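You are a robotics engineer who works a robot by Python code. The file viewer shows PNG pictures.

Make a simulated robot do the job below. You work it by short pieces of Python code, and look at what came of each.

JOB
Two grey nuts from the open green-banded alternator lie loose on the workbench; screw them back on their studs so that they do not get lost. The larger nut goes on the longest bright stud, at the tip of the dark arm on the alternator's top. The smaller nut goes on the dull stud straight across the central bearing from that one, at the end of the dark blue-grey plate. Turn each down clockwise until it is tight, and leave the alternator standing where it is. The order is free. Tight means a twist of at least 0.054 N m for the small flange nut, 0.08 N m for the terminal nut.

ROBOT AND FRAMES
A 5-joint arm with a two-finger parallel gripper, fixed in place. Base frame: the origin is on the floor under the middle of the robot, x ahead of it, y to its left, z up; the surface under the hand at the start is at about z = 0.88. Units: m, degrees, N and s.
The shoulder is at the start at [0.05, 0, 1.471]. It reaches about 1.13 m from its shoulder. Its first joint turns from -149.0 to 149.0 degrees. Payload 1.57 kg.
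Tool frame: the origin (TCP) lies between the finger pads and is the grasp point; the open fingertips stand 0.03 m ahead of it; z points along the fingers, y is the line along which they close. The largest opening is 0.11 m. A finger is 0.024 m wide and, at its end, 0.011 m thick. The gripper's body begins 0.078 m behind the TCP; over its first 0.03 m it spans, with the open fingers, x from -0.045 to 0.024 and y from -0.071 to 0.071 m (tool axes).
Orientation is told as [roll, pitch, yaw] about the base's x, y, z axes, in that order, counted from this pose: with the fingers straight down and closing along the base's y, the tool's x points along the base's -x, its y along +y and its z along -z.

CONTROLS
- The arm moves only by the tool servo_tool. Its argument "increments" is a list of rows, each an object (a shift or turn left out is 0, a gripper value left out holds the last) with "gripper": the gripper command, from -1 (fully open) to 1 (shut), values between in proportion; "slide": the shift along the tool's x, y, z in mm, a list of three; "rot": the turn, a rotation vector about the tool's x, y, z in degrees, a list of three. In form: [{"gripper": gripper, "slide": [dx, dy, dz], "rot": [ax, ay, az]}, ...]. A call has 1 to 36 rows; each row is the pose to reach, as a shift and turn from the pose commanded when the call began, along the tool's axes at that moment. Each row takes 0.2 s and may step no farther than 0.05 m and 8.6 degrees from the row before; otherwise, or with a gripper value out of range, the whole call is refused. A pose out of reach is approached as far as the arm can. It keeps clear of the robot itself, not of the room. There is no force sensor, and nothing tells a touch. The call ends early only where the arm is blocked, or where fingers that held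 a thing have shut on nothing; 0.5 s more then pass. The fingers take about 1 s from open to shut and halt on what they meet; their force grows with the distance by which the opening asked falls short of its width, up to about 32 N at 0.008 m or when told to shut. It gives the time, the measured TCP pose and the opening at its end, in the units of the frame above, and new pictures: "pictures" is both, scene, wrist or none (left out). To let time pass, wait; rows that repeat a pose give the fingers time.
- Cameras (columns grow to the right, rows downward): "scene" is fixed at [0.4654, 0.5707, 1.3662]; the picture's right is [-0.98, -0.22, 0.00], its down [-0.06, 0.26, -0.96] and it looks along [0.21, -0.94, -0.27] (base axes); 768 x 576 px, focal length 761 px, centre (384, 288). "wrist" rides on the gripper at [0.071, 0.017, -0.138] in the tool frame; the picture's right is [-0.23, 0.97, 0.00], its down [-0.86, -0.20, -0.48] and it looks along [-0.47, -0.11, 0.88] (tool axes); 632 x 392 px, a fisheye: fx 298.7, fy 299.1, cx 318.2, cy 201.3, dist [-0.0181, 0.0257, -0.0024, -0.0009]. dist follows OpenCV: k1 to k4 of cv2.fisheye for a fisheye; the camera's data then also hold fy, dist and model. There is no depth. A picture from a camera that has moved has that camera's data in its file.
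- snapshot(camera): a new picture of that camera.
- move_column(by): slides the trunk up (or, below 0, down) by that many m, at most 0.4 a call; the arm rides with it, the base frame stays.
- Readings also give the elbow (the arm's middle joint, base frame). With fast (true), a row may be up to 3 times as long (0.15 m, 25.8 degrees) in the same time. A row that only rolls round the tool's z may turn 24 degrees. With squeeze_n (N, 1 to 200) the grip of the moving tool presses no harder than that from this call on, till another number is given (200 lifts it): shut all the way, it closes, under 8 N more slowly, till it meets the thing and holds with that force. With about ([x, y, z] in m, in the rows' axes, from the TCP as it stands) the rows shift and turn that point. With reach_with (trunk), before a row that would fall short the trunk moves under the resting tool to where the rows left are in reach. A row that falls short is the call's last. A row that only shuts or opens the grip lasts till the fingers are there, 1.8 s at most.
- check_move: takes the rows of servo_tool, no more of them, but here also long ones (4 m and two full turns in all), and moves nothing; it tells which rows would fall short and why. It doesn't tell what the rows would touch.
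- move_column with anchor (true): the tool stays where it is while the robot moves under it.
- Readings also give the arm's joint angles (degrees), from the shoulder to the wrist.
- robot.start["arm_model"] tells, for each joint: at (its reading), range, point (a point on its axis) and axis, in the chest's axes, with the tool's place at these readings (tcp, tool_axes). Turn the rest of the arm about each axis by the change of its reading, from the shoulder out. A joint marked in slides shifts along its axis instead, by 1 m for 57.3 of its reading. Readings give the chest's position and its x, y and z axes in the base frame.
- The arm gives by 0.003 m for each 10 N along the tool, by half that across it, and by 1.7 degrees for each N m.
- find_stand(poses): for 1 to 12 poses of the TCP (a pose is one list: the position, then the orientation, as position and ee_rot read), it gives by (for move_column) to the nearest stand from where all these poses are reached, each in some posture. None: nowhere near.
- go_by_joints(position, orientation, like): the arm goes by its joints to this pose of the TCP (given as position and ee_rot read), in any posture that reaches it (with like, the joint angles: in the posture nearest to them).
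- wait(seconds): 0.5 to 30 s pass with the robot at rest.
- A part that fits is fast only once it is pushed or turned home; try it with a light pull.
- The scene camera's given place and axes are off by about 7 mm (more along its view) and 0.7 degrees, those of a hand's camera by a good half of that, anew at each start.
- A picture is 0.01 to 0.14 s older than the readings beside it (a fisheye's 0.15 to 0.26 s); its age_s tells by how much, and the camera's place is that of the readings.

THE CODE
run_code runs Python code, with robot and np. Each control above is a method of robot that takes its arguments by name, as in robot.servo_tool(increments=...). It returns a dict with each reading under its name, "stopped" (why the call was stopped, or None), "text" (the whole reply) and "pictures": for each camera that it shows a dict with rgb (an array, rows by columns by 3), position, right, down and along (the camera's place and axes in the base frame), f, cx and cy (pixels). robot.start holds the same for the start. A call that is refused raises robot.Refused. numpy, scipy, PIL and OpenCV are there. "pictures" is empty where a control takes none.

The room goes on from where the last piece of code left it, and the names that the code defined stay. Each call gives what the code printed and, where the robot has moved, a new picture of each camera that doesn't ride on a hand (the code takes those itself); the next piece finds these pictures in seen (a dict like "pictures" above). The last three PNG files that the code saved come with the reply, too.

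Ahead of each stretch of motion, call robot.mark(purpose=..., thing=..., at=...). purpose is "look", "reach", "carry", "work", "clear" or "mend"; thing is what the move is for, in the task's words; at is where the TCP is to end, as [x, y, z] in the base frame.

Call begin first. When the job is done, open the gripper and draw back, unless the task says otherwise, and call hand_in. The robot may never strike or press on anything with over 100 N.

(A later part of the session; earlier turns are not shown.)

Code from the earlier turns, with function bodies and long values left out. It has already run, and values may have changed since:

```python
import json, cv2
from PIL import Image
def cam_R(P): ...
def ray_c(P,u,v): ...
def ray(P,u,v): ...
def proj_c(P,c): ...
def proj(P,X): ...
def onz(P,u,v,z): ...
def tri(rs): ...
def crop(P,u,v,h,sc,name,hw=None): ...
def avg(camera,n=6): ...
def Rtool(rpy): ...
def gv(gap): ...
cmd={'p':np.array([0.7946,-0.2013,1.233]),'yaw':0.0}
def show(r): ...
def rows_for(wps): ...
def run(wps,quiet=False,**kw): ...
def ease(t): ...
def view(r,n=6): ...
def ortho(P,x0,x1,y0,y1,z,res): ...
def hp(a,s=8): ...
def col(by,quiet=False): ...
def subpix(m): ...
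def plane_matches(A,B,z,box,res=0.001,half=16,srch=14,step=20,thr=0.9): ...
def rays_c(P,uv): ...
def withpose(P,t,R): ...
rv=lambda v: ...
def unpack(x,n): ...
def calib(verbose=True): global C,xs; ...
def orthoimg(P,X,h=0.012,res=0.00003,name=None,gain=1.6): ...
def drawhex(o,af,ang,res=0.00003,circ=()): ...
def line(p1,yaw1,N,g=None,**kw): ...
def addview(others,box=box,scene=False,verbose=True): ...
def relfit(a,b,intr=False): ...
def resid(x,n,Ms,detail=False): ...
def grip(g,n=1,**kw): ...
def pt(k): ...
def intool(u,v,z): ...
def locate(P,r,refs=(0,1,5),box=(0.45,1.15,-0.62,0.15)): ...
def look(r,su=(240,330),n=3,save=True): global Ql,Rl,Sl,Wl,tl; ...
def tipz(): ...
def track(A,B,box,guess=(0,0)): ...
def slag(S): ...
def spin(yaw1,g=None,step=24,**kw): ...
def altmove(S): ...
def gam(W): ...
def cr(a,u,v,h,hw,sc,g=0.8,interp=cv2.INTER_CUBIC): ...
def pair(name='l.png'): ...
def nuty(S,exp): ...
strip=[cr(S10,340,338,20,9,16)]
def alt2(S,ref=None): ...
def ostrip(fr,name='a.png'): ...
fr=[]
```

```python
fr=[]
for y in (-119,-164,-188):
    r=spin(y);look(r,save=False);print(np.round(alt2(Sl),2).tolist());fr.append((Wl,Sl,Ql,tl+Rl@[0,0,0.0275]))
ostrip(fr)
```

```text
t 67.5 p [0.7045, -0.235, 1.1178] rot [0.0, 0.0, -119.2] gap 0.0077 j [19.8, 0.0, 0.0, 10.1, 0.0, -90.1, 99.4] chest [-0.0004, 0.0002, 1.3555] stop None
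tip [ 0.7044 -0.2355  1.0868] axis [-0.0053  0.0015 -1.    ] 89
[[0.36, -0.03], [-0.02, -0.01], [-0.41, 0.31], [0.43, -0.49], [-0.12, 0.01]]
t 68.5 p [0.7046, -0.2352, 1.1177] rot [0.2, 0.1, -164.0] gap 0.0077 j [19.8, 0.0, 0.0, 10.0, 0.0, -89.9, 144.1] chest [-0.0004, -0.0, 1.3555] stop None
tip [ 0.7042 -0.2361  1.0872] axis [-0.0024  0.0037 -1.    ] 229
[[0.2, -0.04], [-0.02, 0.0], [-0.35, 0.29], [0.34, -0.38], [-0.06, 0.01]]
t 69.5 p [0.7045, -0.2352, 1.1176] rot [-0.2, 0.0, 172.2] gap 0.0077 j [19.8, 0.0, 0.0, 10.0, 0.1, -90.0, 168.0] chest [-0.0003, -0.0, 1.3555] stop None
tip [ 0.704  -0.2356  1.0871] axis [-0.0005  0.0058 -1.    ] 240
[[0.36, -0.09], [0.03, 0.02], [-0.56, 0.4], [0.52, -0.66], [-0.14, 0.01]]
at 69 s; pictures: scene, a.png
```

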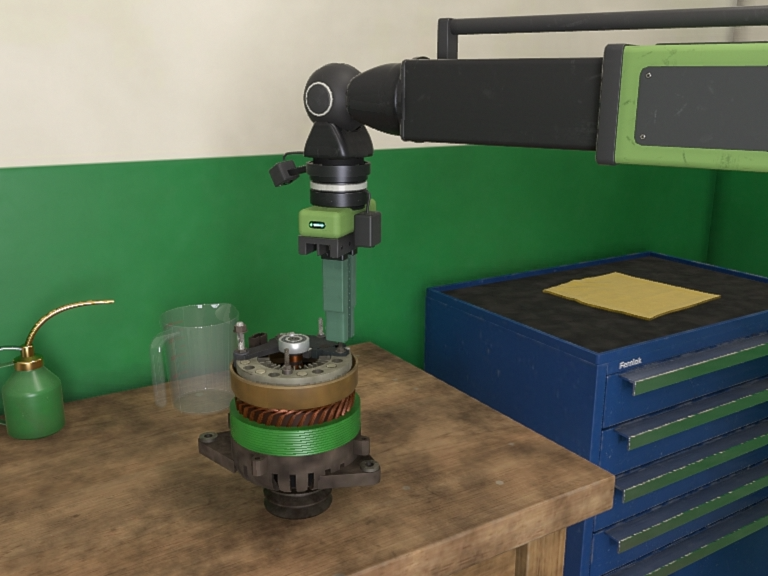

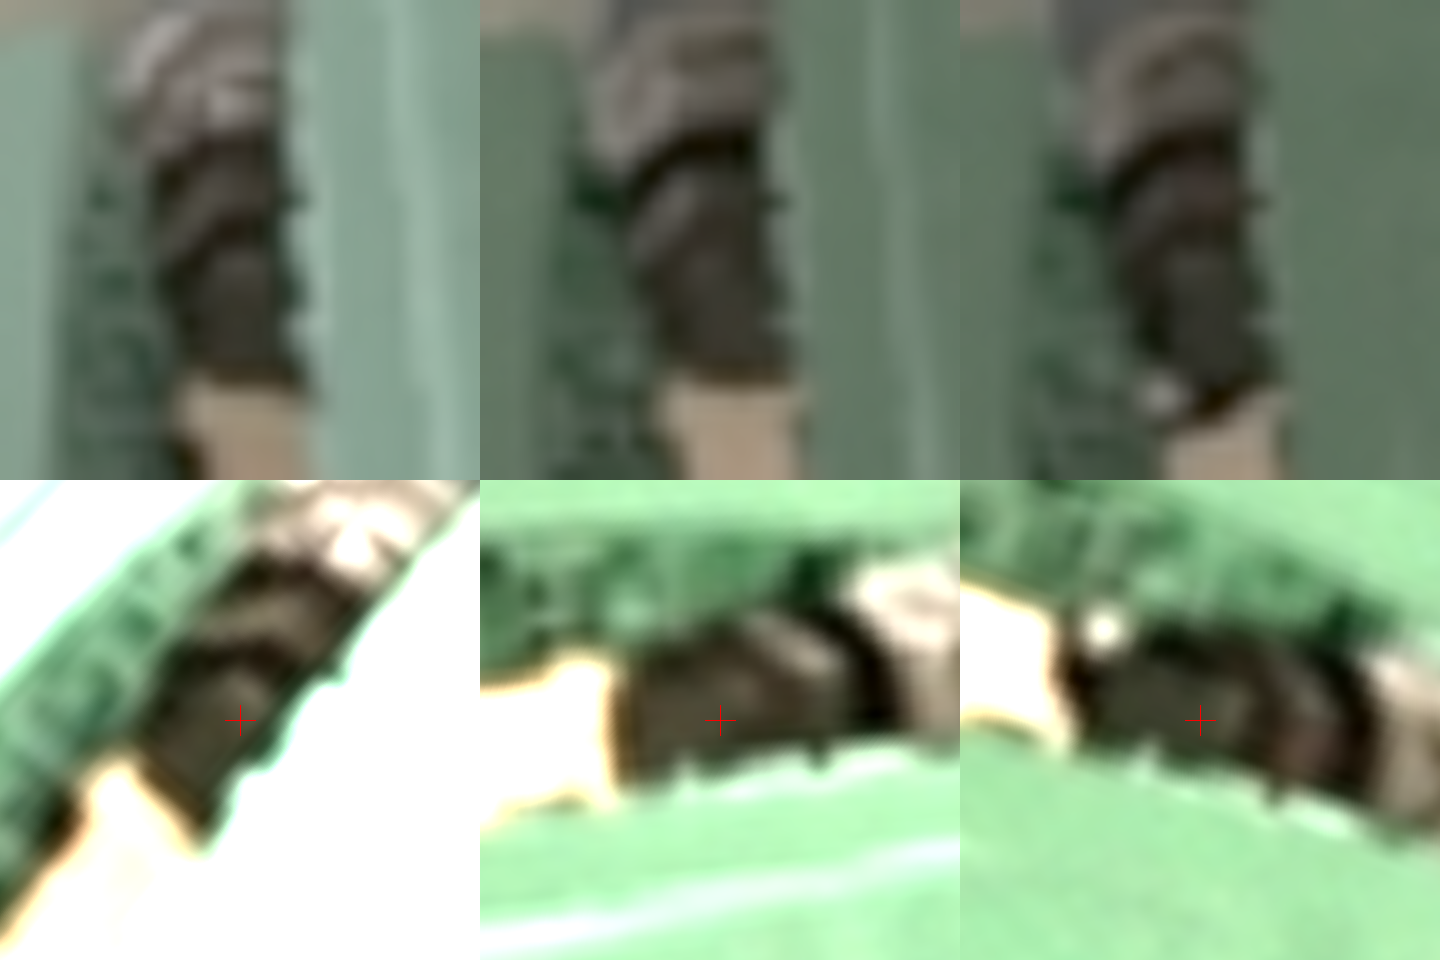

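```python
r=grip(gv(0.016))
r=spin(112);look(r,save=False,n=6);print(np.round(alt2(Sl),2).tolist())
SB=[Sl]
pair()
o=orthoimg(Ql,tl+Rl@[0,0,0.0265],gain=3);Image.fromarray(drawhex(o,0.008,112+90,circ=[0.005])).save('o.png')
Image.fromarray(np.hstack(strip[3:]+[cr(Sl,340,338,20,9,16)])).save('b.png')
```

```text
t 70.0 p [0.7057, -0.2365, 1.1171] rot [-0.2, 0.0, 172.1] gap 0.0154 j [19.9, 0.0, 0.0, 10.1, 0.1, -90.0, 167.9] chest [-0.0005, -0.0, 1.3556] stop None
t 73.3 p [0.7044, -0.2363, 1.1166] rot [0.0, -0.1, 111.9] gap 0.0154 j [19.9, 0.0, 0.0, 10.1, 0.1, -90.1, -131.8] chest [-0.0006, -0.0, 1.3555] stop None
tip [ 0.7035 -0.2354  1.087 ] axis [-0.0003  0.0036 -1.    ] 226
[[0.4, -0.09], [0.01, -0.03], [-0.58, 0.39], [0.56, -0.6], [-0.17, 0.02]]
at 73 s; pictures: scene, l.png, o.png, b.png
```

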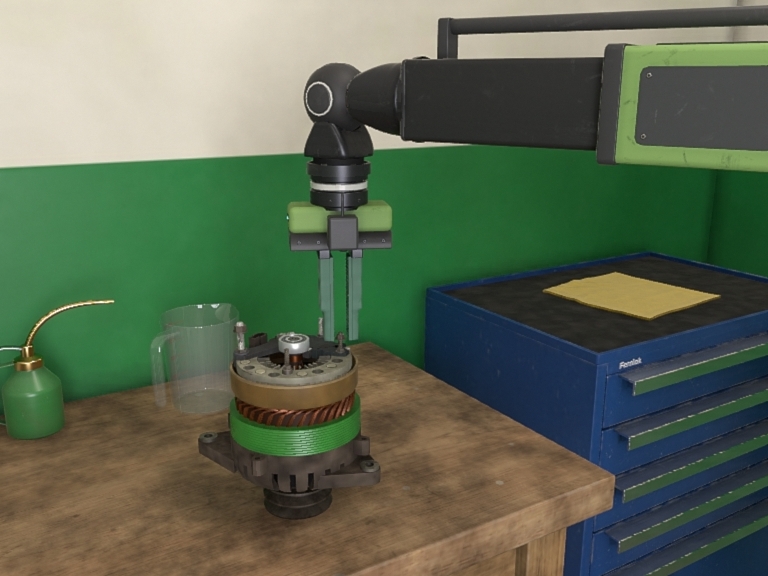

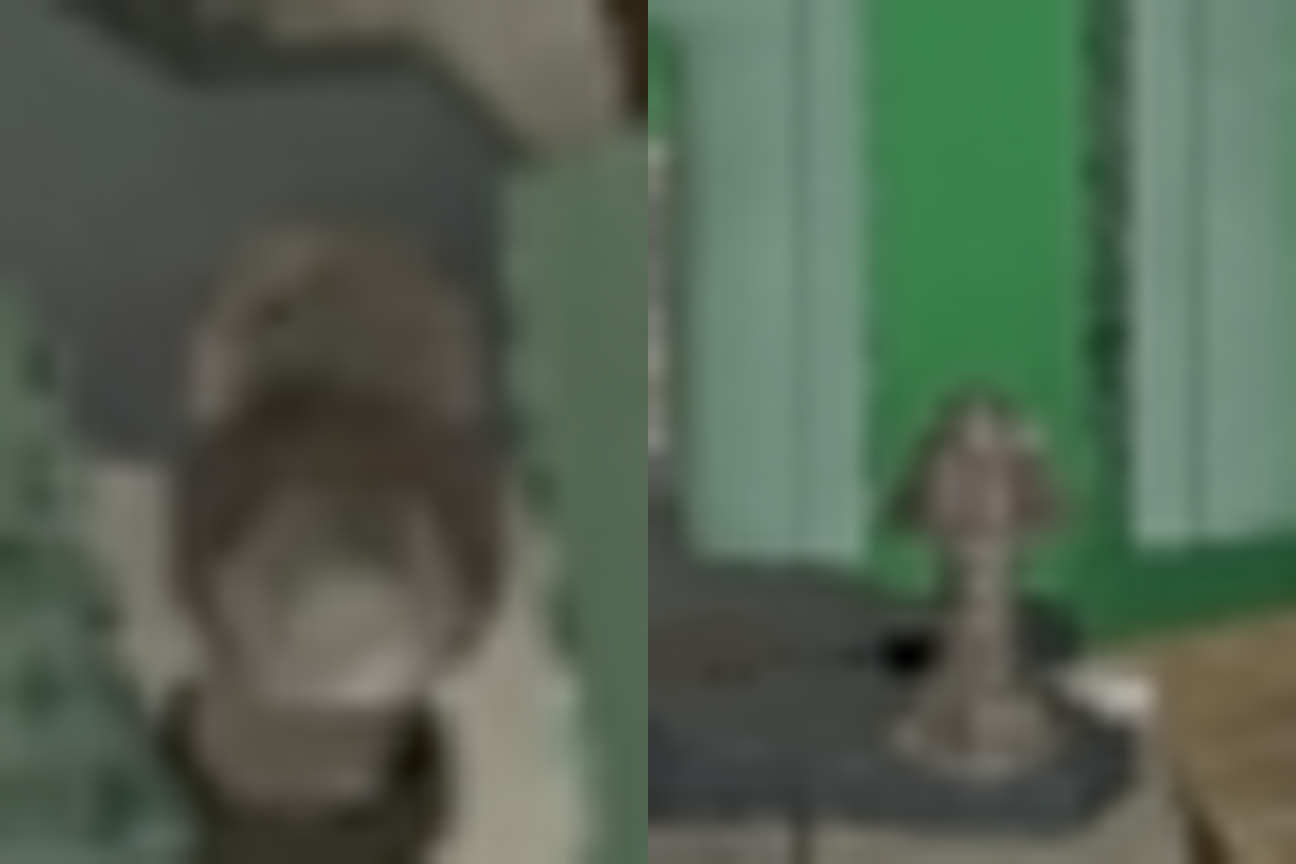

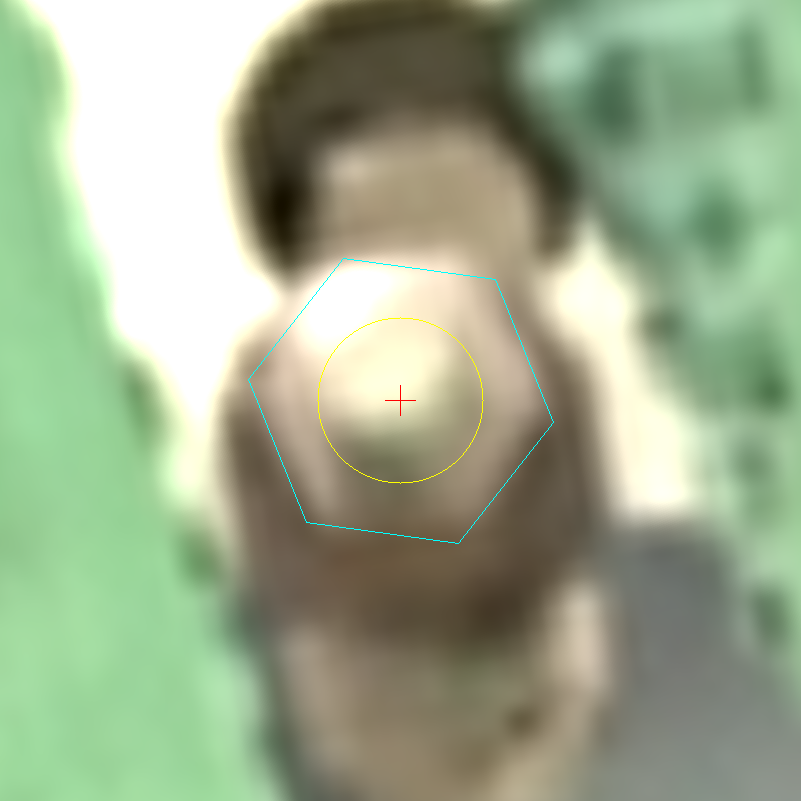

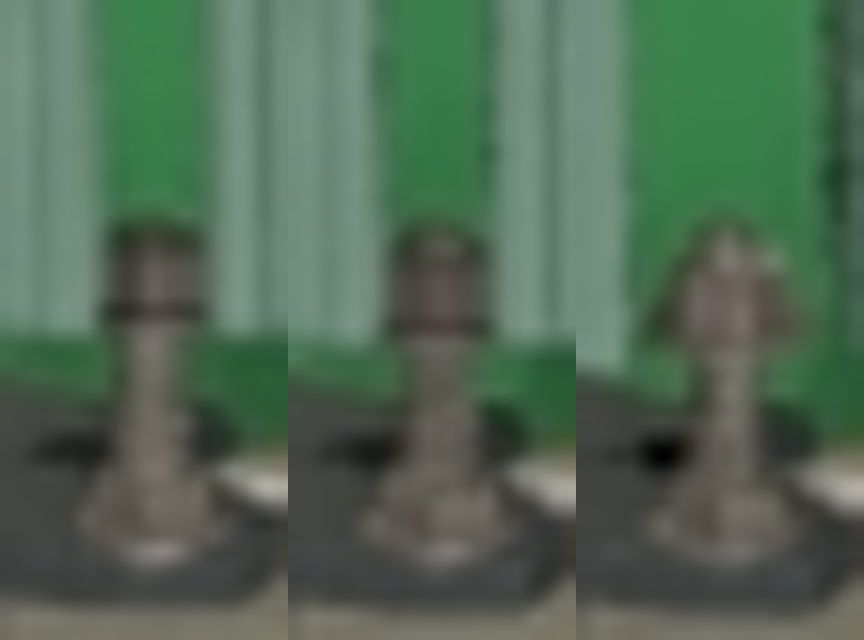

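```python
r=grip(1,squeeze_n=20)
fr=[]
for y in (67,22,-23):
    r=spin(y);look(r,save=False);print(np.round(alt2(Sl),2).tolist());fr.append((Wl,Sl,Ql,tl+Rl@[0,0,0.0275]))
    if r['finger_gap']>0.0080: break
ostrip(fr)
```

```text
t 74.1 p [0.7045, -0.2363, 1.1165] rot [-0.1, -0.1, 112.0] gap 0.0078 j [19.9, 0.0, 0.0, 10.1, 0.1, -90.0, -131.9] chest [-0.0006, -0.0, 1.3555] stop None
t 75.1 p [0.7024, -0.236, 1.117] rot [0.2, 0.0, 66.7] gap 0.008 j [19.9, 0.0, 0.0, 10.0, 0.0, -90.1, -86.5] chest [-0.0009, -0.0001, 1.3555] stop None
tip [ 0.703  -0.2356  1.0874] axis [-0.0021  0.0012 -1.    ] 192
[[0.32, -0.63], [-0.04, 0.0], [-1.24, 0.94], [1.14, -1.33], [-0.29, 0.09]]
t 76.1 p [0.7039, -0.2352, 1.1169] rot [0.3, 0.2, 21.9] gap 0.0076 j [19.9, 0.0, 0.0, 10.1, 0.1, -90.4, -41.7] chest [-0.0008, 0.0001, 1.3555] stop None
tip [ 0.704  -0.235   1.0875] axis [-0.0087  0.0026 -1.    ] 229
[[0.37, -0.07], [0.03, 0.01], [-0.52, 0.38], [0.47, -0.56], [-0.13, 0.02]]
t 77.2 p [0.7045, -0.2361, 1.1164] rot [0.2, -0.1, -23.1] gap 0.0083 j [19.8, 0.0, 0.0, 10.1, 0.1, -89.9, 3.2] chest [-0.0006, 0.0001, 1.3555] stop None
tip [ 0.7054 -0.2354  1.0872] axis [ 0.0002  0.002  -1.    ] 355
[[0.35, -0.22], [0.0, -0.03], [-0.64, 0.46], [0.63, -0.66], [-0.2, 0.05]]
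at 77 s; pictures: scene, a.png
```

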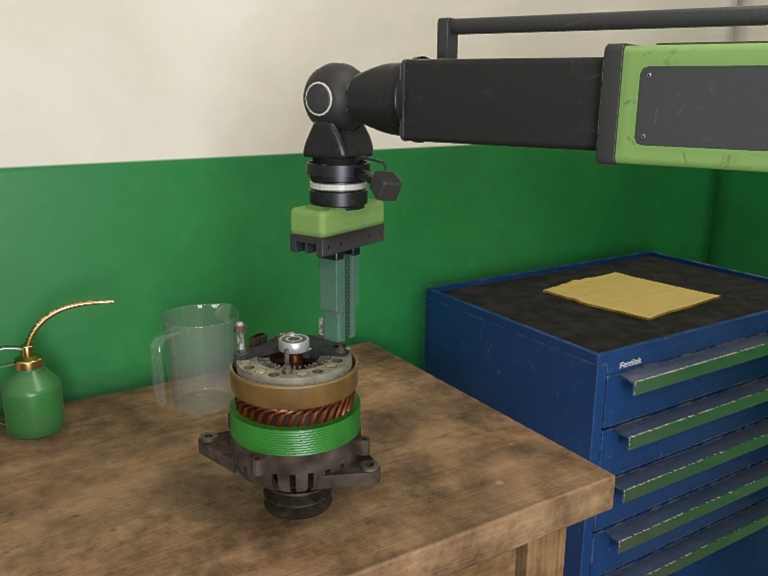

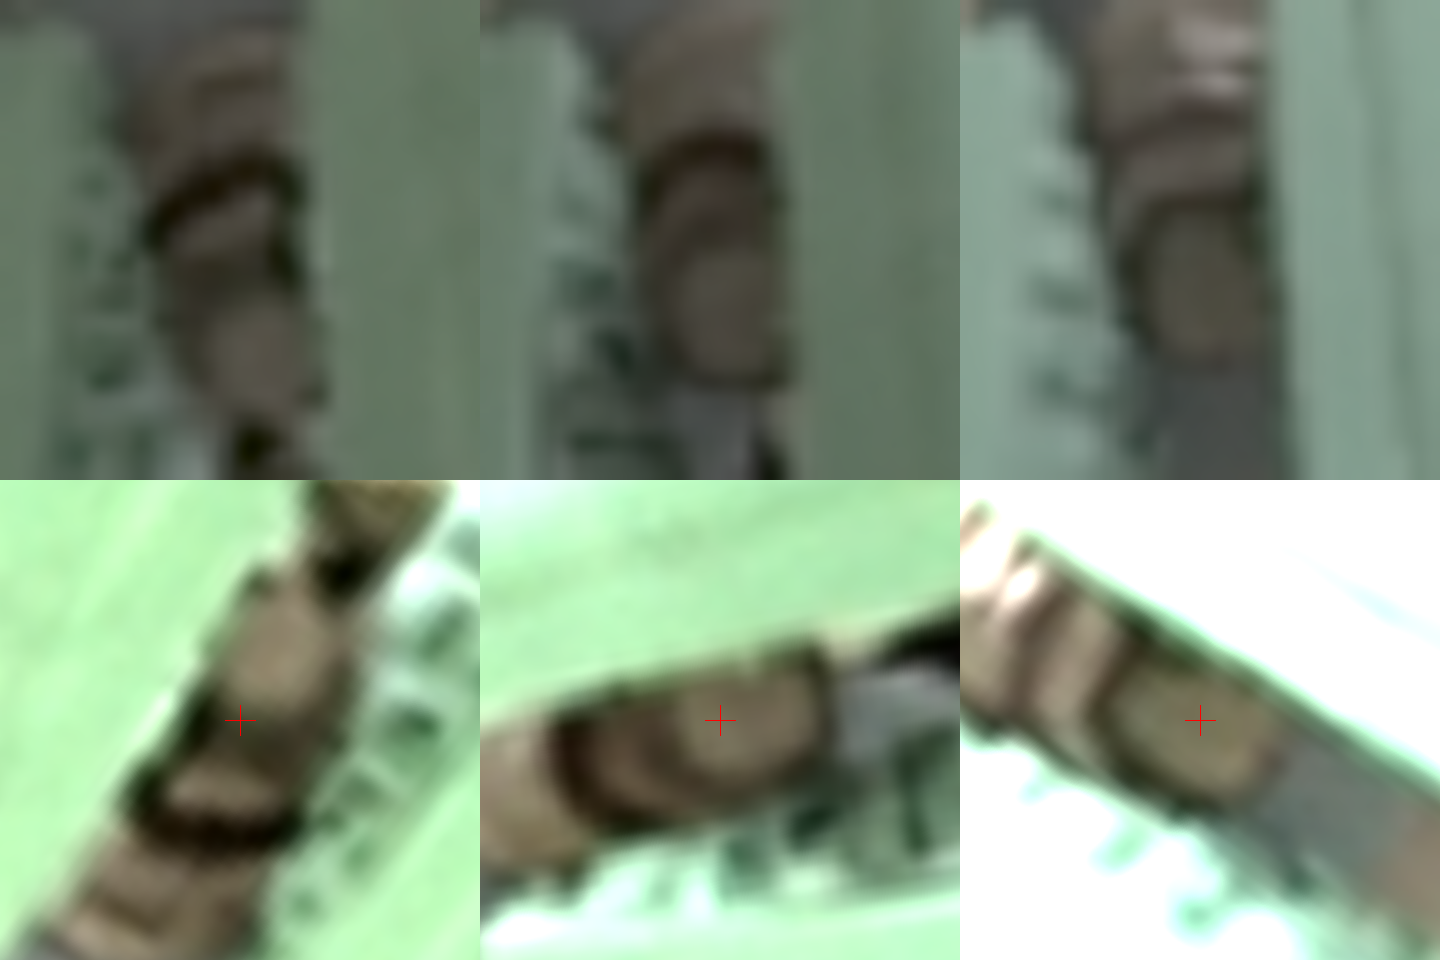

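```python
fr=fr[-1:]
for y in (-74,-104):
    r=spin(y,g=1,step=17,squeeze_n=28);look(r,save=False);print(np.round(alt2(Sl),2).tolist());fr.append((Wl,Sl,Ql,tl+Rl@[0,0,0.0275]))
Xd=np.array([0.7038,-0.2354,1.0905])
Image.fromarray(np.hstack([orthoimg(f[2],Xd,h=0.0096,res=0.00004,gain=2.2)[:480,:480] for f in fr])).save('a.png')
```

```text
t 78.6 p [0.7037, -0.2362, 1.1165] rot [-0.1, 0.1, -74.1] gap 0.0072 j [19.8, 0.0, 0.0, 10.1, 0.0, -90.1, 54.3] chest [-0.0006, 0.0002, 1.3555] stop None
tip [ 0.7042 -0.2354  1.0869] axis [-0.004   0.0014 -1.    ] 108
[[0.28, -1.07], [-0.07, 0.01], [-1.9, 1.46], [1.76, -1.91], [-0.41, 0.12]]
t 79.5 p [0.704, -0.2365, 1.1173] rot [-0.4, 0.0, -104.1] gap 0.0072 j [19.8, 0.0, 0.0, 10.1, 0.0, -90.4, 84.2] chest [-0.0007, -0.0, 1.3554] stop None
tip [ 0.703  -0.2358  1.0868] axis [-0.0072  0.0037 -1.    ] 54
[[0.37, -1.11], [-0.07, 0.0], [-1.75, 1.35], [1.61, -1.8], [-0.39, 0.11]]
at 79 s; pictures: scene, a.png
```

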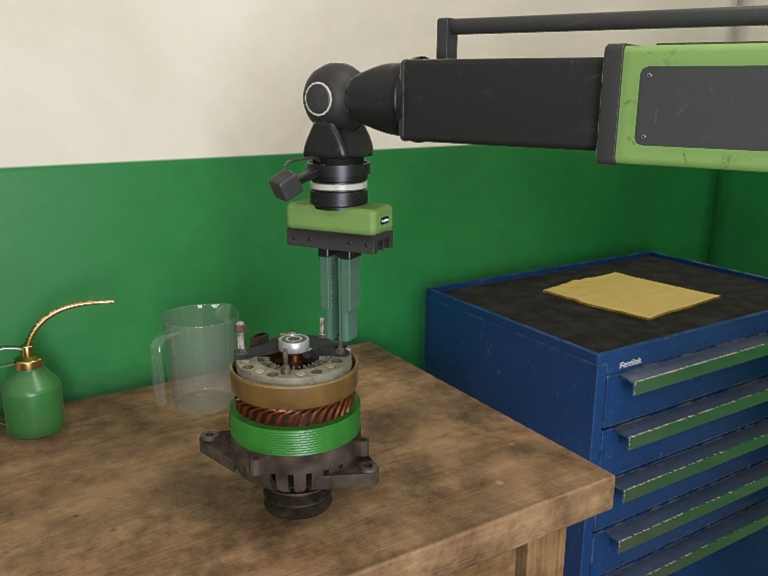

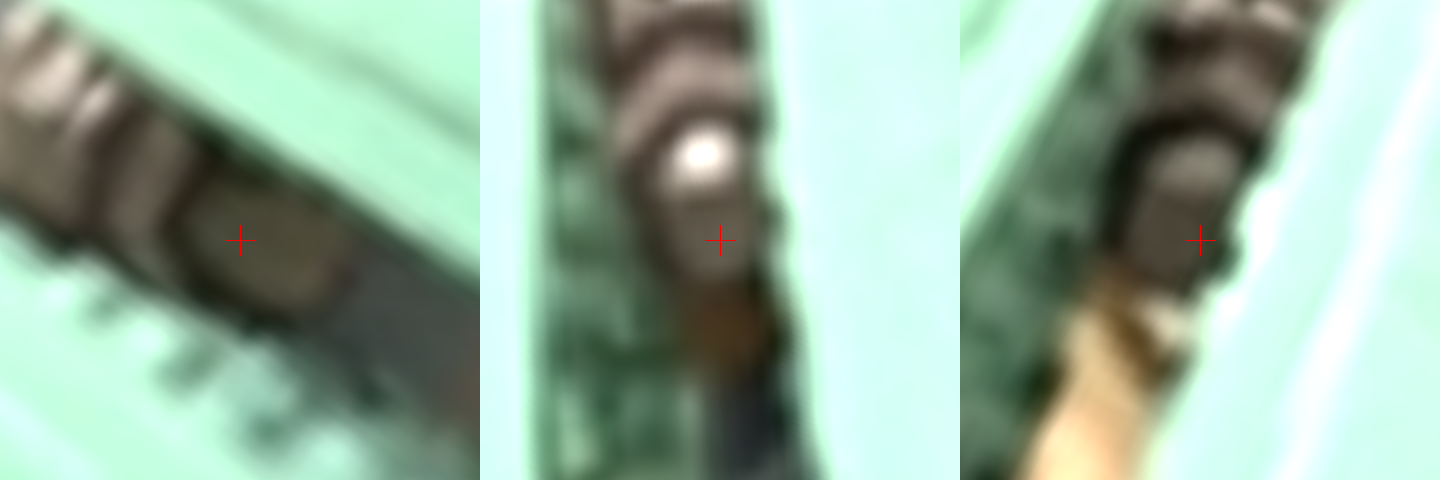

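```python
fr=fr[-1:]
for y in (-134,-164,-188):
    r=spin(y,step=17);look(r,save=False);print(np.round(alt2(Sl),2).tolist());fr.append((Wl,Sl,Ql,tl+Rl@[0,0,0.0275]))
Image.fromarray(np.hstack([cr(f[0],320,175,16,12,15,0.55) for f in fr])).save('a.png')
r=grip(gv(0.016));r=spin(112);look(r,save=False,n=6);print(np.round(alt2(Sl),2).tolist())
SB.append(Sl)
o=orthoimg(Ql,tl+Rl@[0,0,0.0265],gain=3);Image.fromarray(drawhex(o,0.008,112+90,circ=[0.005])).save('o.png')
Image.fromarray(np.hstack([cr(s,340,341,15,10,24) for s in SB])).save('b.png')
```

```text
t 80.5 p [0.7036, -0.2368, 1.1174] rot [-0.1, -0.3, -134.0] gap 0.0072 j [19.8, 0.0, 0.0, 10.1, -0.2, -90.2, 114.3] chest [-0.0008, -0.0002, 1.3555] stop None
tip [ 0.7029 -0.2363  1.0872] axis [-0.0091 -0.0007 -1.    ] 168
[[0.2, -0.49], [-0.04, 0.02], [-1.12, 0.8], [1.02, -1.14], [-0.27, 0.07]]
t 81.5 p [0.7031, -0.2365, 1.117] rot [-0.1, -0.7, -164.4] gap 0.0072 j [19.8, 0.0, 0.0, 10.2, -0.2, -90.6, 144.5] chest [-0.0008, -0.0001, 1.3555] stop None
tip [ 0.7028 -0.237   1.0876] axis [-0.0075  0.0046 -1.    ] 150
[[0.01, 0.02], [-0.02, 0.02], [-0.11, 0.08], [0.06, -0.14], [-0.01, -0.0]]
t 82.6 p [0.7034, -0.2367, 1.1171] rot [0.0, -0.5, 171.7] gap 0.0072 j [19.9, 0.0, 0.0, 10.2, -0.1, -90.6, 168.3] chest [-0.0008, -0.0, 1.3555] stop None
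tip [ 0.7028 -0.2365  1.0874] axis [-0.0093  0.0049 -0.9999] 277
[[-0.04, 0.03], [-0.03, 0.01], [0.62, -0.53], [-0.58, 0.59], [0.23, -0.01]]
t 83.2 p [0.704, -0.2367, 1.1176] rot [0.2, 0.1, 171.7] gap 0.0162 j [19.8, 0.0, 0.0, 10.1, -0.2, -89.9, 168.5] chest [-0.0007, -0.0, 1.3555] stop None
t 86.4 p [0.7037, -0.2367, 1.1174] rot [0.1, -0.1, 112.0] gap 0.0162 j [19.9, 0.0, 0.0, 10.1, 0.0, -90.1, -131.9] chest [-0.0006, -0.0, 1.3555] stop None
tip [ 0.7034 -0.2361  1.087 ] axis [-0.002   0.0017 -1.    ] 215
[[0.06, 0.01], [-0.02, -0.02], [0.66, -0.54], [-0.56, 0.68], [0.24, -0.0]]
at 86 s; pictures: scene, a.png, o.png, b.png
```

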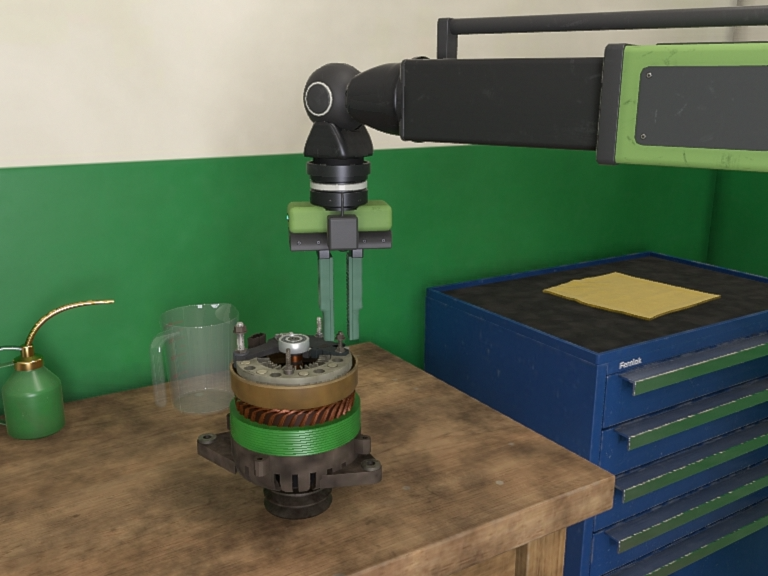

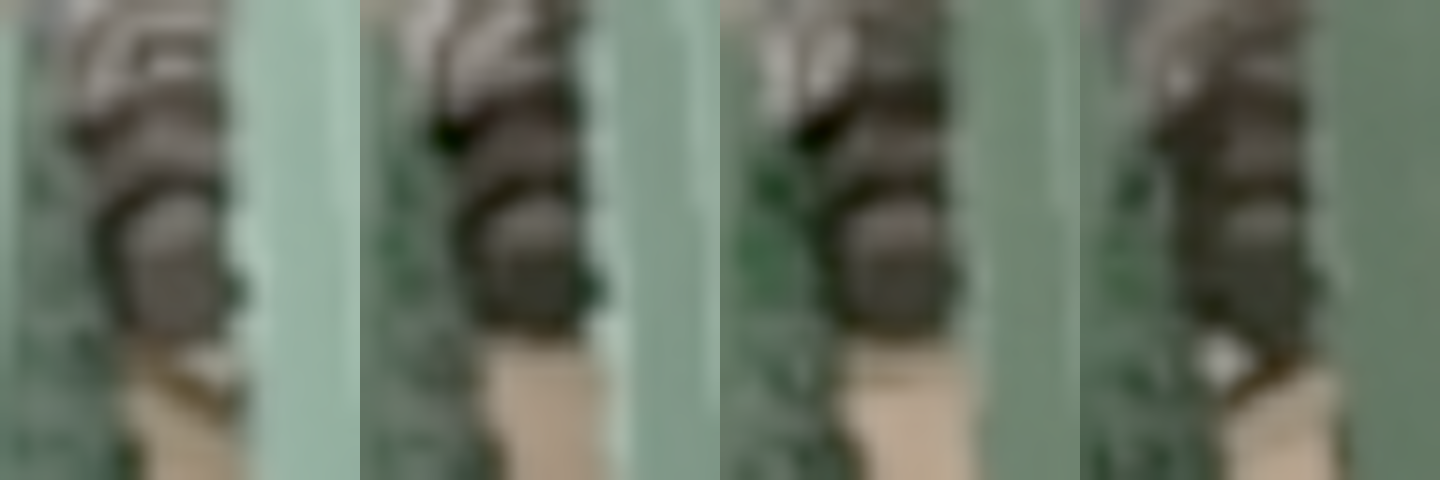

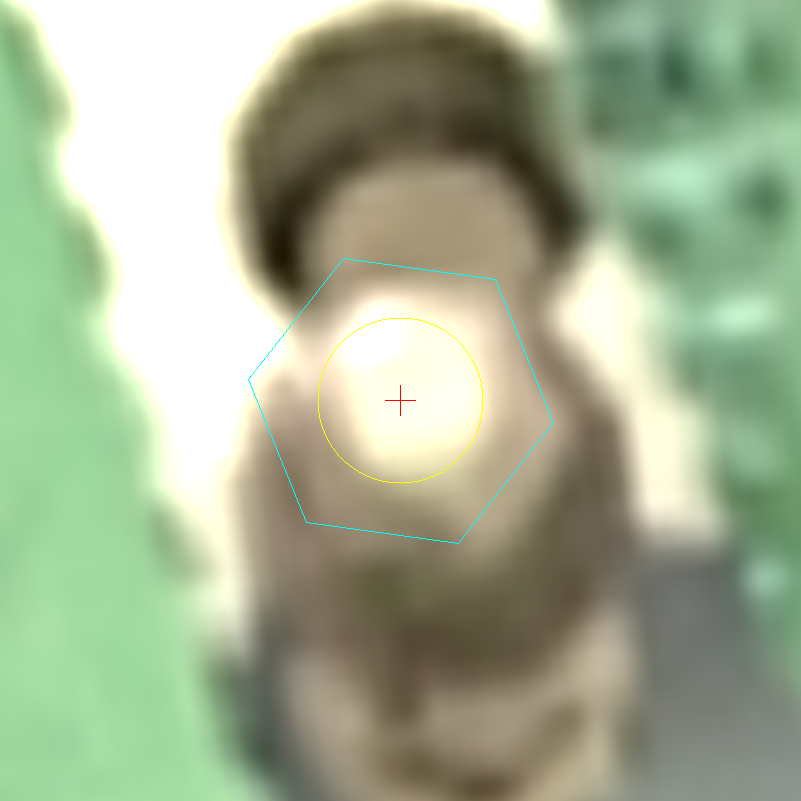

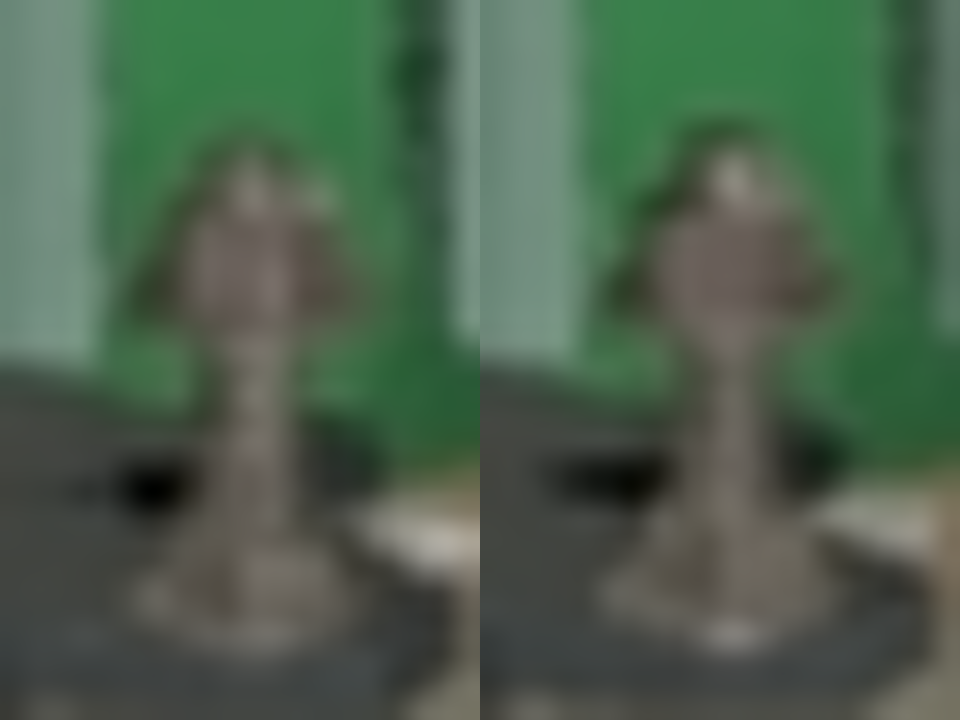

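```python
def gness(S):
    f=S['fl'];return (f[...,1]-(f[...,0]+f[...,2])/2)
for S in SB:
    g=gness(S)
    print(np.round(g[327:345,333:348]).astype(int))
for S in SB:
    print(np.round(S['fl'][327:345,333:348,0]).astype(int))
```

```text
[[30 42 53 59 60 60 60 60 60 60 59 56 50 37 25]
 [29 40 52 58 60 60 60 59 59 59 58 56 49 36 24]
 [29 40 51 58 59 59 58 58 58 58 58 55 48 35 24]
 [29 40 51 57 57 55 52 51 53 55 57 55 48 36 24]
 [29 40 50 54 52 45 39 37 41 47 52 53 48 36 25]
 [29 39 49 50 44 32 22 19 24 35 44 49 46 36 26]
 [28 38 46 45 34 20 11  7 11 20 33 43 45 37 26]
 [27 36 42 37 24 11  5  2  4  9 22 36 43 38 28]
 [27 34 37 30 15  5  1  0 -1  3 14 30 41 39 30]
 [26 31 31 22  9  2 -1 -1 -1  1  8 23 35 38 32]
 [26 28 25 15  6  0 -2 -2 -2 -1  4 15 28 35 33]
 [26 27 22 14  6  1 -1 -1 -1  0  4 12 24 34 34]
 [27 30 28 22 14  6  2  0  2  6 12 20 30 37 37]
 [28 35 37 34 25 14  5  2  5 14 25 33 39 41 39]
 [24 32 39 39 32 19  8  4  8 20 33 41 43 43 41]
 [16 22 28 31 27 16  7  4  8 19 31 38 40 41 40]
 [ 7 10 14 16 15 10  5  3  5 12 19 25 30 36 38]
 [ 4  4  5  6  6  4  2  1  3  5  8 13 20 29 34]]
[[31 43 54 60 60 60 60 60 59 59 58 58 54 44 30]
 [30 42 54 59 60 60 60 59 59 58 58 57 54 44 29]
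 [30 43 54 59 59 58 57 57 57 57 57 56 53 43 29]
 [31 42 53 57 56 52 48 47 49 53 55 56 53 44 30]
 [30 42 52 55 50 40 31 29 34 43 51 54 53 45 31]
 [30 41 51 51 42 28 16 13 19 32 44 51 52 44 31]
 [30 40 47 44 32 17  7  5  9 20 34 46 50 44 31]
 [29 38 42 36 22  9  3  1  3 11 25 40 48 44 33]
 [29 36 38 28 14  3  0 -1  0  5 17 34 44 44 35]
 [28 34 32 21  7  0 -2 -2 -1  2 11 26 38 42 37]
 [27 29 24 14  4 -1 -2 -2 -1  0  7 18 31 39 38]
 [25 26 22 13  5  0 -1 -2 -1  1  6 16 28 38 39]
 [27 30 28 21 12  5  1 -1  2  7 15 24 34 40 41]
 [29 36 38 33 23 12  4  2  6 16 28 36 41 43 42]
 [26 34 38 36 28 16  7  4  9 22 33 40 42 43 42]
 [16 22 26 26 22 13  6  4  8 18 28 35 39 41 41]
 [ 8 10 12 13 11  7  3  2  4 10 17 25 33 38 39]
 [ 4  4  5  5  5  4  2  1  2  4  8 16 26 33 35]]
[[ 85  56  43  40  38  38  39  39  39  39  38  39  46  39  30]
 [ 85  53  43  41  38  37  38  38  38  38  37  39  44  30  19]
 [ 86  51  42  41  38  37  39  39  38  39  37  38  44  26  22]
 [ 89  59  42  38  38  41  43  44  43  41  36  37  44  35  26]
 [ 89  58  40  38  42  46  46  46  47  45  38  37  42  37  26]
 [ 88  51  37  40  47  41  50  66  48  49  46  40  42  38  38]
 [ 89  50  40  44  50  49  68  92  72  69  67  48  43  35  36]
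 [ 86  50  44  46  41  52  74 102  88  87  84  56  45  42  37]
 [ 85  49  47  45  47  74  77  84  86  72  64  56  47  46  36]
 [ 86  54  50  43  53  82  84  84  88  69  63  61  53  47  37]
 [ 93  66  44  36  55  83  85  88  97  72  65  61  54  45  35]
 [ 94  63  37  36  54  77  78  85  96  68  60  59  52  41  32]
 [ 93  54  39  43  54  64  72  82  86  71  65  59  49  40  32]
 [ 89  51  45  52  58  57  78  96  92  68  61  53  42  33  27]
 [ 61  48  46  48  54  46  63  89  87  56  51  44  36  28  27]
 [ 40  39  44  48  54  41  61  97  83  58  52  46  35  30  30]
 [ 43  39  39  40  40  39  61  87  83  46  29  29  30  33  30]
 [ 46  45  44  44  44  55  73  95  84  50  28  25  26  37  35]]
[[ 85  58  43  41  40  39  38  38  38  38  38  37  41  47  37]
 [ 85  57  43  40  38  38  38  38  38  38  36  36  39  43  33]
 [ 86  53  41  39  38  39  40  40  40  39  36  36  39  43  30]
 [ 88  55  40  38  39  44  48  48  46  42  36  35  39  45  32]
 [ 87  54  40  40  44  37  34  39  45  46  38  36  38  46  37]
 [ 86  51  38  43  50  40  55  82  70  61  45  37  37  44  29]
 [ 86  56  42  45  44  39  71 117  90  76  58  42  39  43  30]
 [ 89  65  48  33  28  43  68 101  99  86  67  49  41  42  33]
 [ 90  69  53  40  52  76  82  85  83  70  60  54  42  38  37]
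 [ 90  65  58  44  63  83  84  83  79  68  63  58  46  39  39]
 [ 91  67  40  36  65  84  83  84  78  68  62  50  47  42  39]
 [ 93  63  35  38  59  82  83  82  75  61  52  52  50  40  33]
 [ 94  57  44  49  60  75  88  93  84  72  62  57  47  37  33]
 [ 87  53  46  53  61  60  78  92  75  60  56  48  35  31  28]
 [ 59  55  52  48  56  51  61  80  66  52  48  42  30  27  28]
 [ 40  41  42  42  46  48  63  85  65  48  45  42  31  29  29]
 [ 45  42  40  36  38  49  62  85  67  41  34  35  38  31  28]
 [ 46  46  45  40  40  58  71  88  68  37  21  17  27  33  33]]
at 86 s; pictures: none, as the robot has not moved
```

```python
r=line(cmd['p']+[0.0003,-0.0006,0],131,4)
r=col(-0.0012)
r=grip(1,squeeze_n=12);look(r,save=False)
fr=[(Wl,Sl,Ql)]
for y in (106,81):
    r=spin(y,step=17);look(r,save=False);print(np.round(alt2(Sl),2).tolist());fr.append((Wl,Sl,Ql))
    if r['finger_gap']>0.0081: break
def wstrip(fr): Image.fromarray(np.hstack([cr(f[0],320,175,16,12,15,0.55) for f in fr])).save('a.png')
wstrip(fr)
```

```text
t 87.8 p [0.7038, -0.2365, 1.1163] rot [0.1, -0.1, 131.0] gap 0.0162 j [19.9, 0.0, 0.0, 10.1, -0.1, -90.1, -151.0] chest [-0.0006, -0.0, 1.3555] stop None
t 88.3 p [0.7052, -0.237, 1.1155] rot [0.1, -0.1, 131.0] gap 0.0162 j [19.9, 0.0, 0.0, 10.2, -0.1, -90.1, -150.9] chest [-0.0003, -0.0001, 1.3549] stop None
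t 89.0 p [0.705, -0.2371, 1.1155] rot [0.1, -0.1, 130.9] gap 0.0083 j [19.9, 0.0, 0.0, 10.2, -0.1, -90.1, -150.9] chest [-0.0004, -0.0002, 1.3549] stop None
tip [ 0.7044 -0.237   1.086 ] axis [-0.0029  0.0013 -1.    ] 232
t 90.0 p [0.7053, -0.2378, 1.116] rot [0.1, -0.2, 105.9] gap 0.0083 j [19.9, 0.0, 0.0, 10.1, 0.0, -90.2, -125.8] chest [-0.0003, -0.0001, 1.3549] stop None
tip [ 0.7041 -0.2365  1.086 ] axis [-0.0021  0.0022 -1.    ] 213
[[0.23, -0.04], [0.0, 0.03], [-0.43, 0.28], [0.37, -0.42], [-0.08, 0.0]]
at 90 s; pictures: scene, a.png
```

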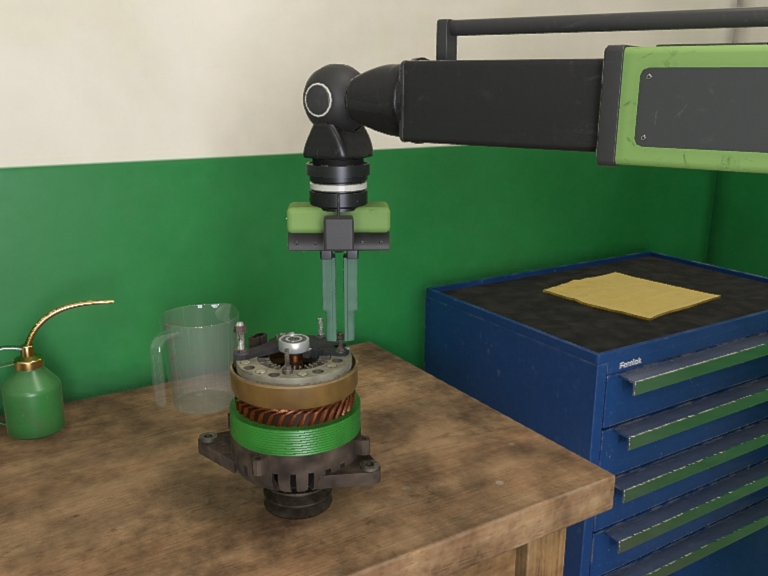

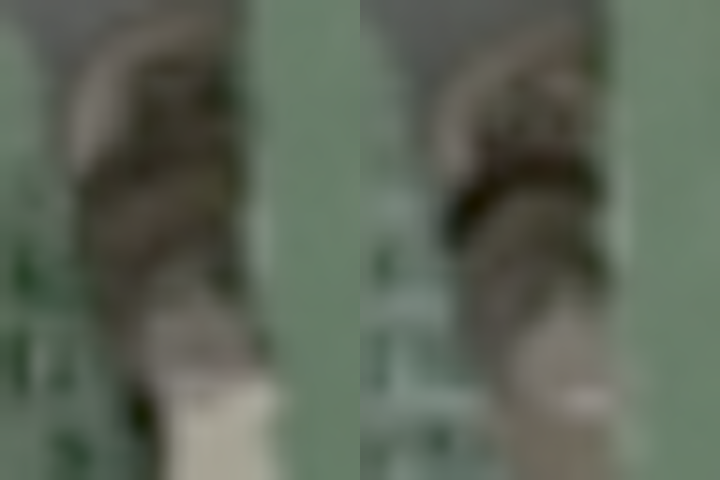

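```python
Sc=avg('scene',8)
def st(S): 
    c=S['fl'][331:343,333:348].mean(2);c=(c-40)/(100-40)*255
    return np.clip(cv2.resize(c.astype(np.float32),None,fx=30,fy=30,interpolation=cv2.INTER_CUBIC),0,255).astype(np.uint8)
Image.fromarray(np.hstack([st(s) for s in SB+[Sc]])).save('b.png')
for y in (91,76,61):
    r=spin(y,step=17);look(r,save=False);print(np.round(alt2(Sl),2).tolist());fr.append((Wl,Sl,Ql))
wstrip(fr)
```

```text
t 90.8 p [0.7049, -0.2381, 1.1161] rot [0.4, -0.1, 90.7] gap 0.0086 j [19.9, 0.0, 0.0, 10.2, 0.0, -90.4, -110.7] chest [-0.0005, -0.0002, 1.3549] stop None
tip [ 0.7041 -0.2361  1.0859] axis [-0.0066 -0.0006 -1.    ] 92
[[0.26, -0.43], [-0.04, 0.03], [-0.92, 0.61], [0.82, -0.96], [-0.24, 0.04]]
t 91.7 p [0.7037, -0.2377, 1.1162] rot [0.2, -0.2, 75.9] gap 0.0085 j [20.0, 0.0, 0.0, 10.1, 0.1, -90.2, -95.9] chest [-0.0008, -0.0002, 1.3549] stop None
tip [ 0.7033 -0.2366  1.0863] axis [-0.0009  0.0028 -1.    ] 183
[[0.41, -0.25], [-0.04, -0.02], [-0.73, 0.5], [0.68, -0.82], [-0.21, 0.05]]
t 92.6 p [0.704, -0.2376, 1.116] rot [0.3, 0.1, 60.9] gap 0.0074 j [19.9, 0.0, 0.0, 10.1, -0.1, -90.3, -80.8] chest [-0.0004, -0.0004, 1.3549] stop None
tip [ 0.7037 -0.2368  1.0861] axis [-0.0101  0.0009 -0.9999] 214
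[[-0.01, 0.06], [0.01, -0.01], [0.01, -0.06], [-0.11, 0.04], [0.04, -0.01]]
at 93 s; pictures: scene, b.png, a.png
```

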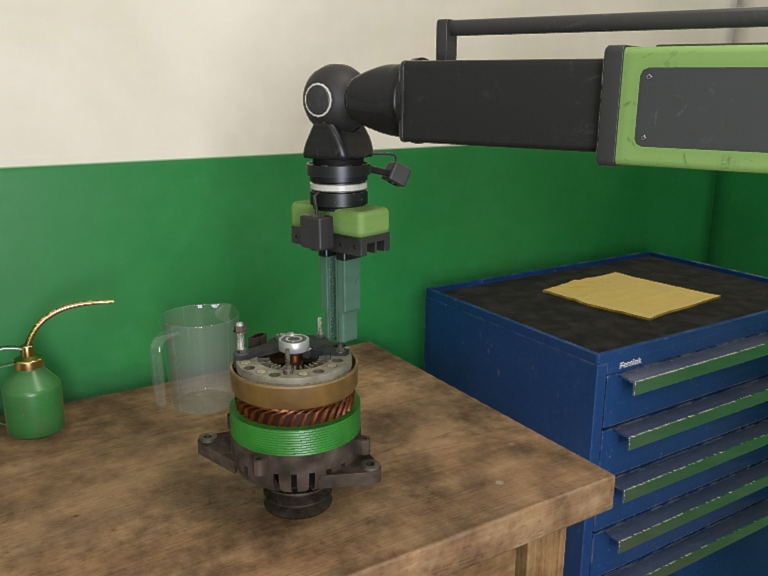

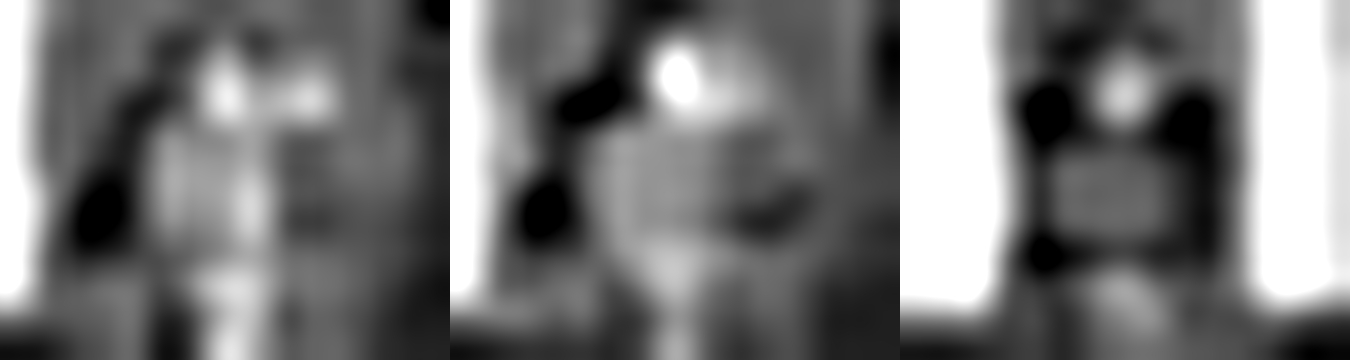

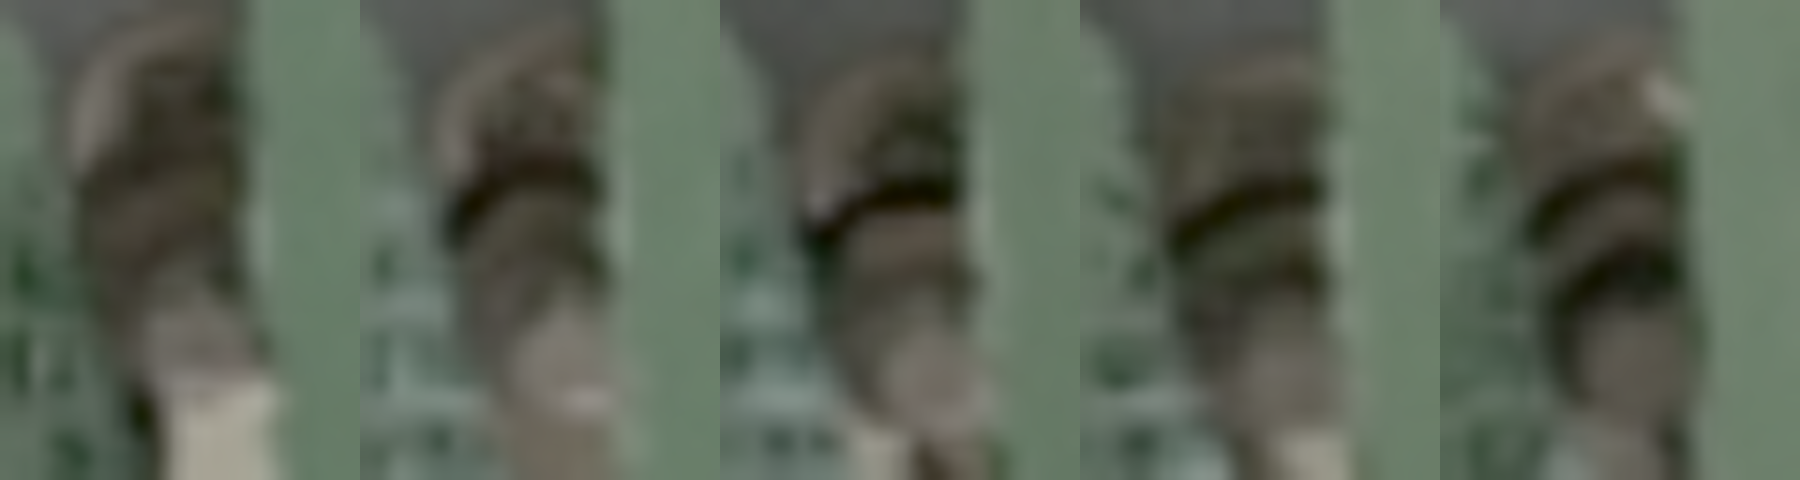

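```python
r=grip(1,squeeze_n=28)
fr=[]
for y in (36,11,-14,-44,-74):
    r=spin(y,step=17);look(r,save=False);print(np.round(alt2(Sl),2).tolist());fr.append((Wl,Sl,Ql))
    if r['finger_gap']>0.0077: break
wstrip(fr)
```

```text
t 93.3 p [0.7038, -0.2374, 1.116] rot [0.1, 0.1, 60.6] gap 0.0073 j [19.9, 0.0, 0.0, 10.1, -0.1, -90.1, -80.6] chest [-0.0003, -0.0004, 1.355] stop None
t 94.2 p [0.7029, -0.2372, 1.1164] rot [0.2, 0.4, 36.1] gap 0.0074 j [19.8, 0.0, 0.0, 10.1, -0.2, -90.3, -55.9] chest [-0.0003, -0.0002, 1.355] stop None
tip [ 0.7035 -0.2361  1.0863] axis [-0.0054  0.     -1.    ] 265
[[0.03, -0.03], [-0.02, 0.01], [-0.16, 0.13], [0.16, -0.25], [-0.03, 0.01]]
t 95.2 p [0.7029, -0.2375, 1.1163] rot [0.2, 0.3, 11.2] gap 0.0074 j [19.9, 0.0, 0.0, 10.1, 0.0, -90.4, -31.2] chest [-0.0003, -0.0001, 1.355] stop None
tip [ 0.7038 -0.2364  1.0863] axis [-0.0093  0.0017 -1.    ] 277
[[0.04, -0.08], [-0.02, 0.03], [0.3, -0.32], [-0.32, 0.36], [0.12, -0.02]]
t 96.1 p [0.703, -0.2373, 1.1164] rot [-0.1, 0.0, -14.0] gap 0.0074 j [19.9, 0.0, 0.0, 10.1, -0.2, -90.1, -6.0] chest [-0.0003, -0.0001, 1.355] stop None
tip [ 0.7039 -0.2361  1.0862] axis [-0.006  -0.0012 -1.    ] 282
[[0.01, 0.02], [0.0, -0.0], [0.73, -0.56], [-0.66, 0.7], [0.25, -0.01]]
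t 97.0 p [0.7033, -0.237, 1.1164] rot [0.1, 0.2, -43.8] gap 0.0074 j [19.9, 0.0, 0.0, 10.1, 0.1, -90.1, 23.9] chest [-0.0004, -0.0001, 1.355] stop None
tip [ 0.7044 -0.2363  1.0862] axis [-0.0033  0.0033 -1.    ] 301
[[0.02, 0.05], [0.03, -0.01], [0.77, -0.64], [-0.71, 0.76], [0.27, -0.02]]
t 98.0 p [0.7046, -0.2365, 1.1148] rot [-0.1, 0.2, -73.9] gap 0.0074 j [19.9, 0.0, 0.0, 10.1, 0.2, -90.1, 54.0] chest [-0.0003, -0.0, 1.355] stop None
tip [ 0.7047 -0.2364  1.0859] axis [-0.0043  0.0041 -1.    ] 116
[[-0.07, 0.08], [0.05, -0.03], [1.04, -0.91], [-0.98, 1.11], [0.32, -0.02]]
at 98 s; pictures: scene, a.png
```

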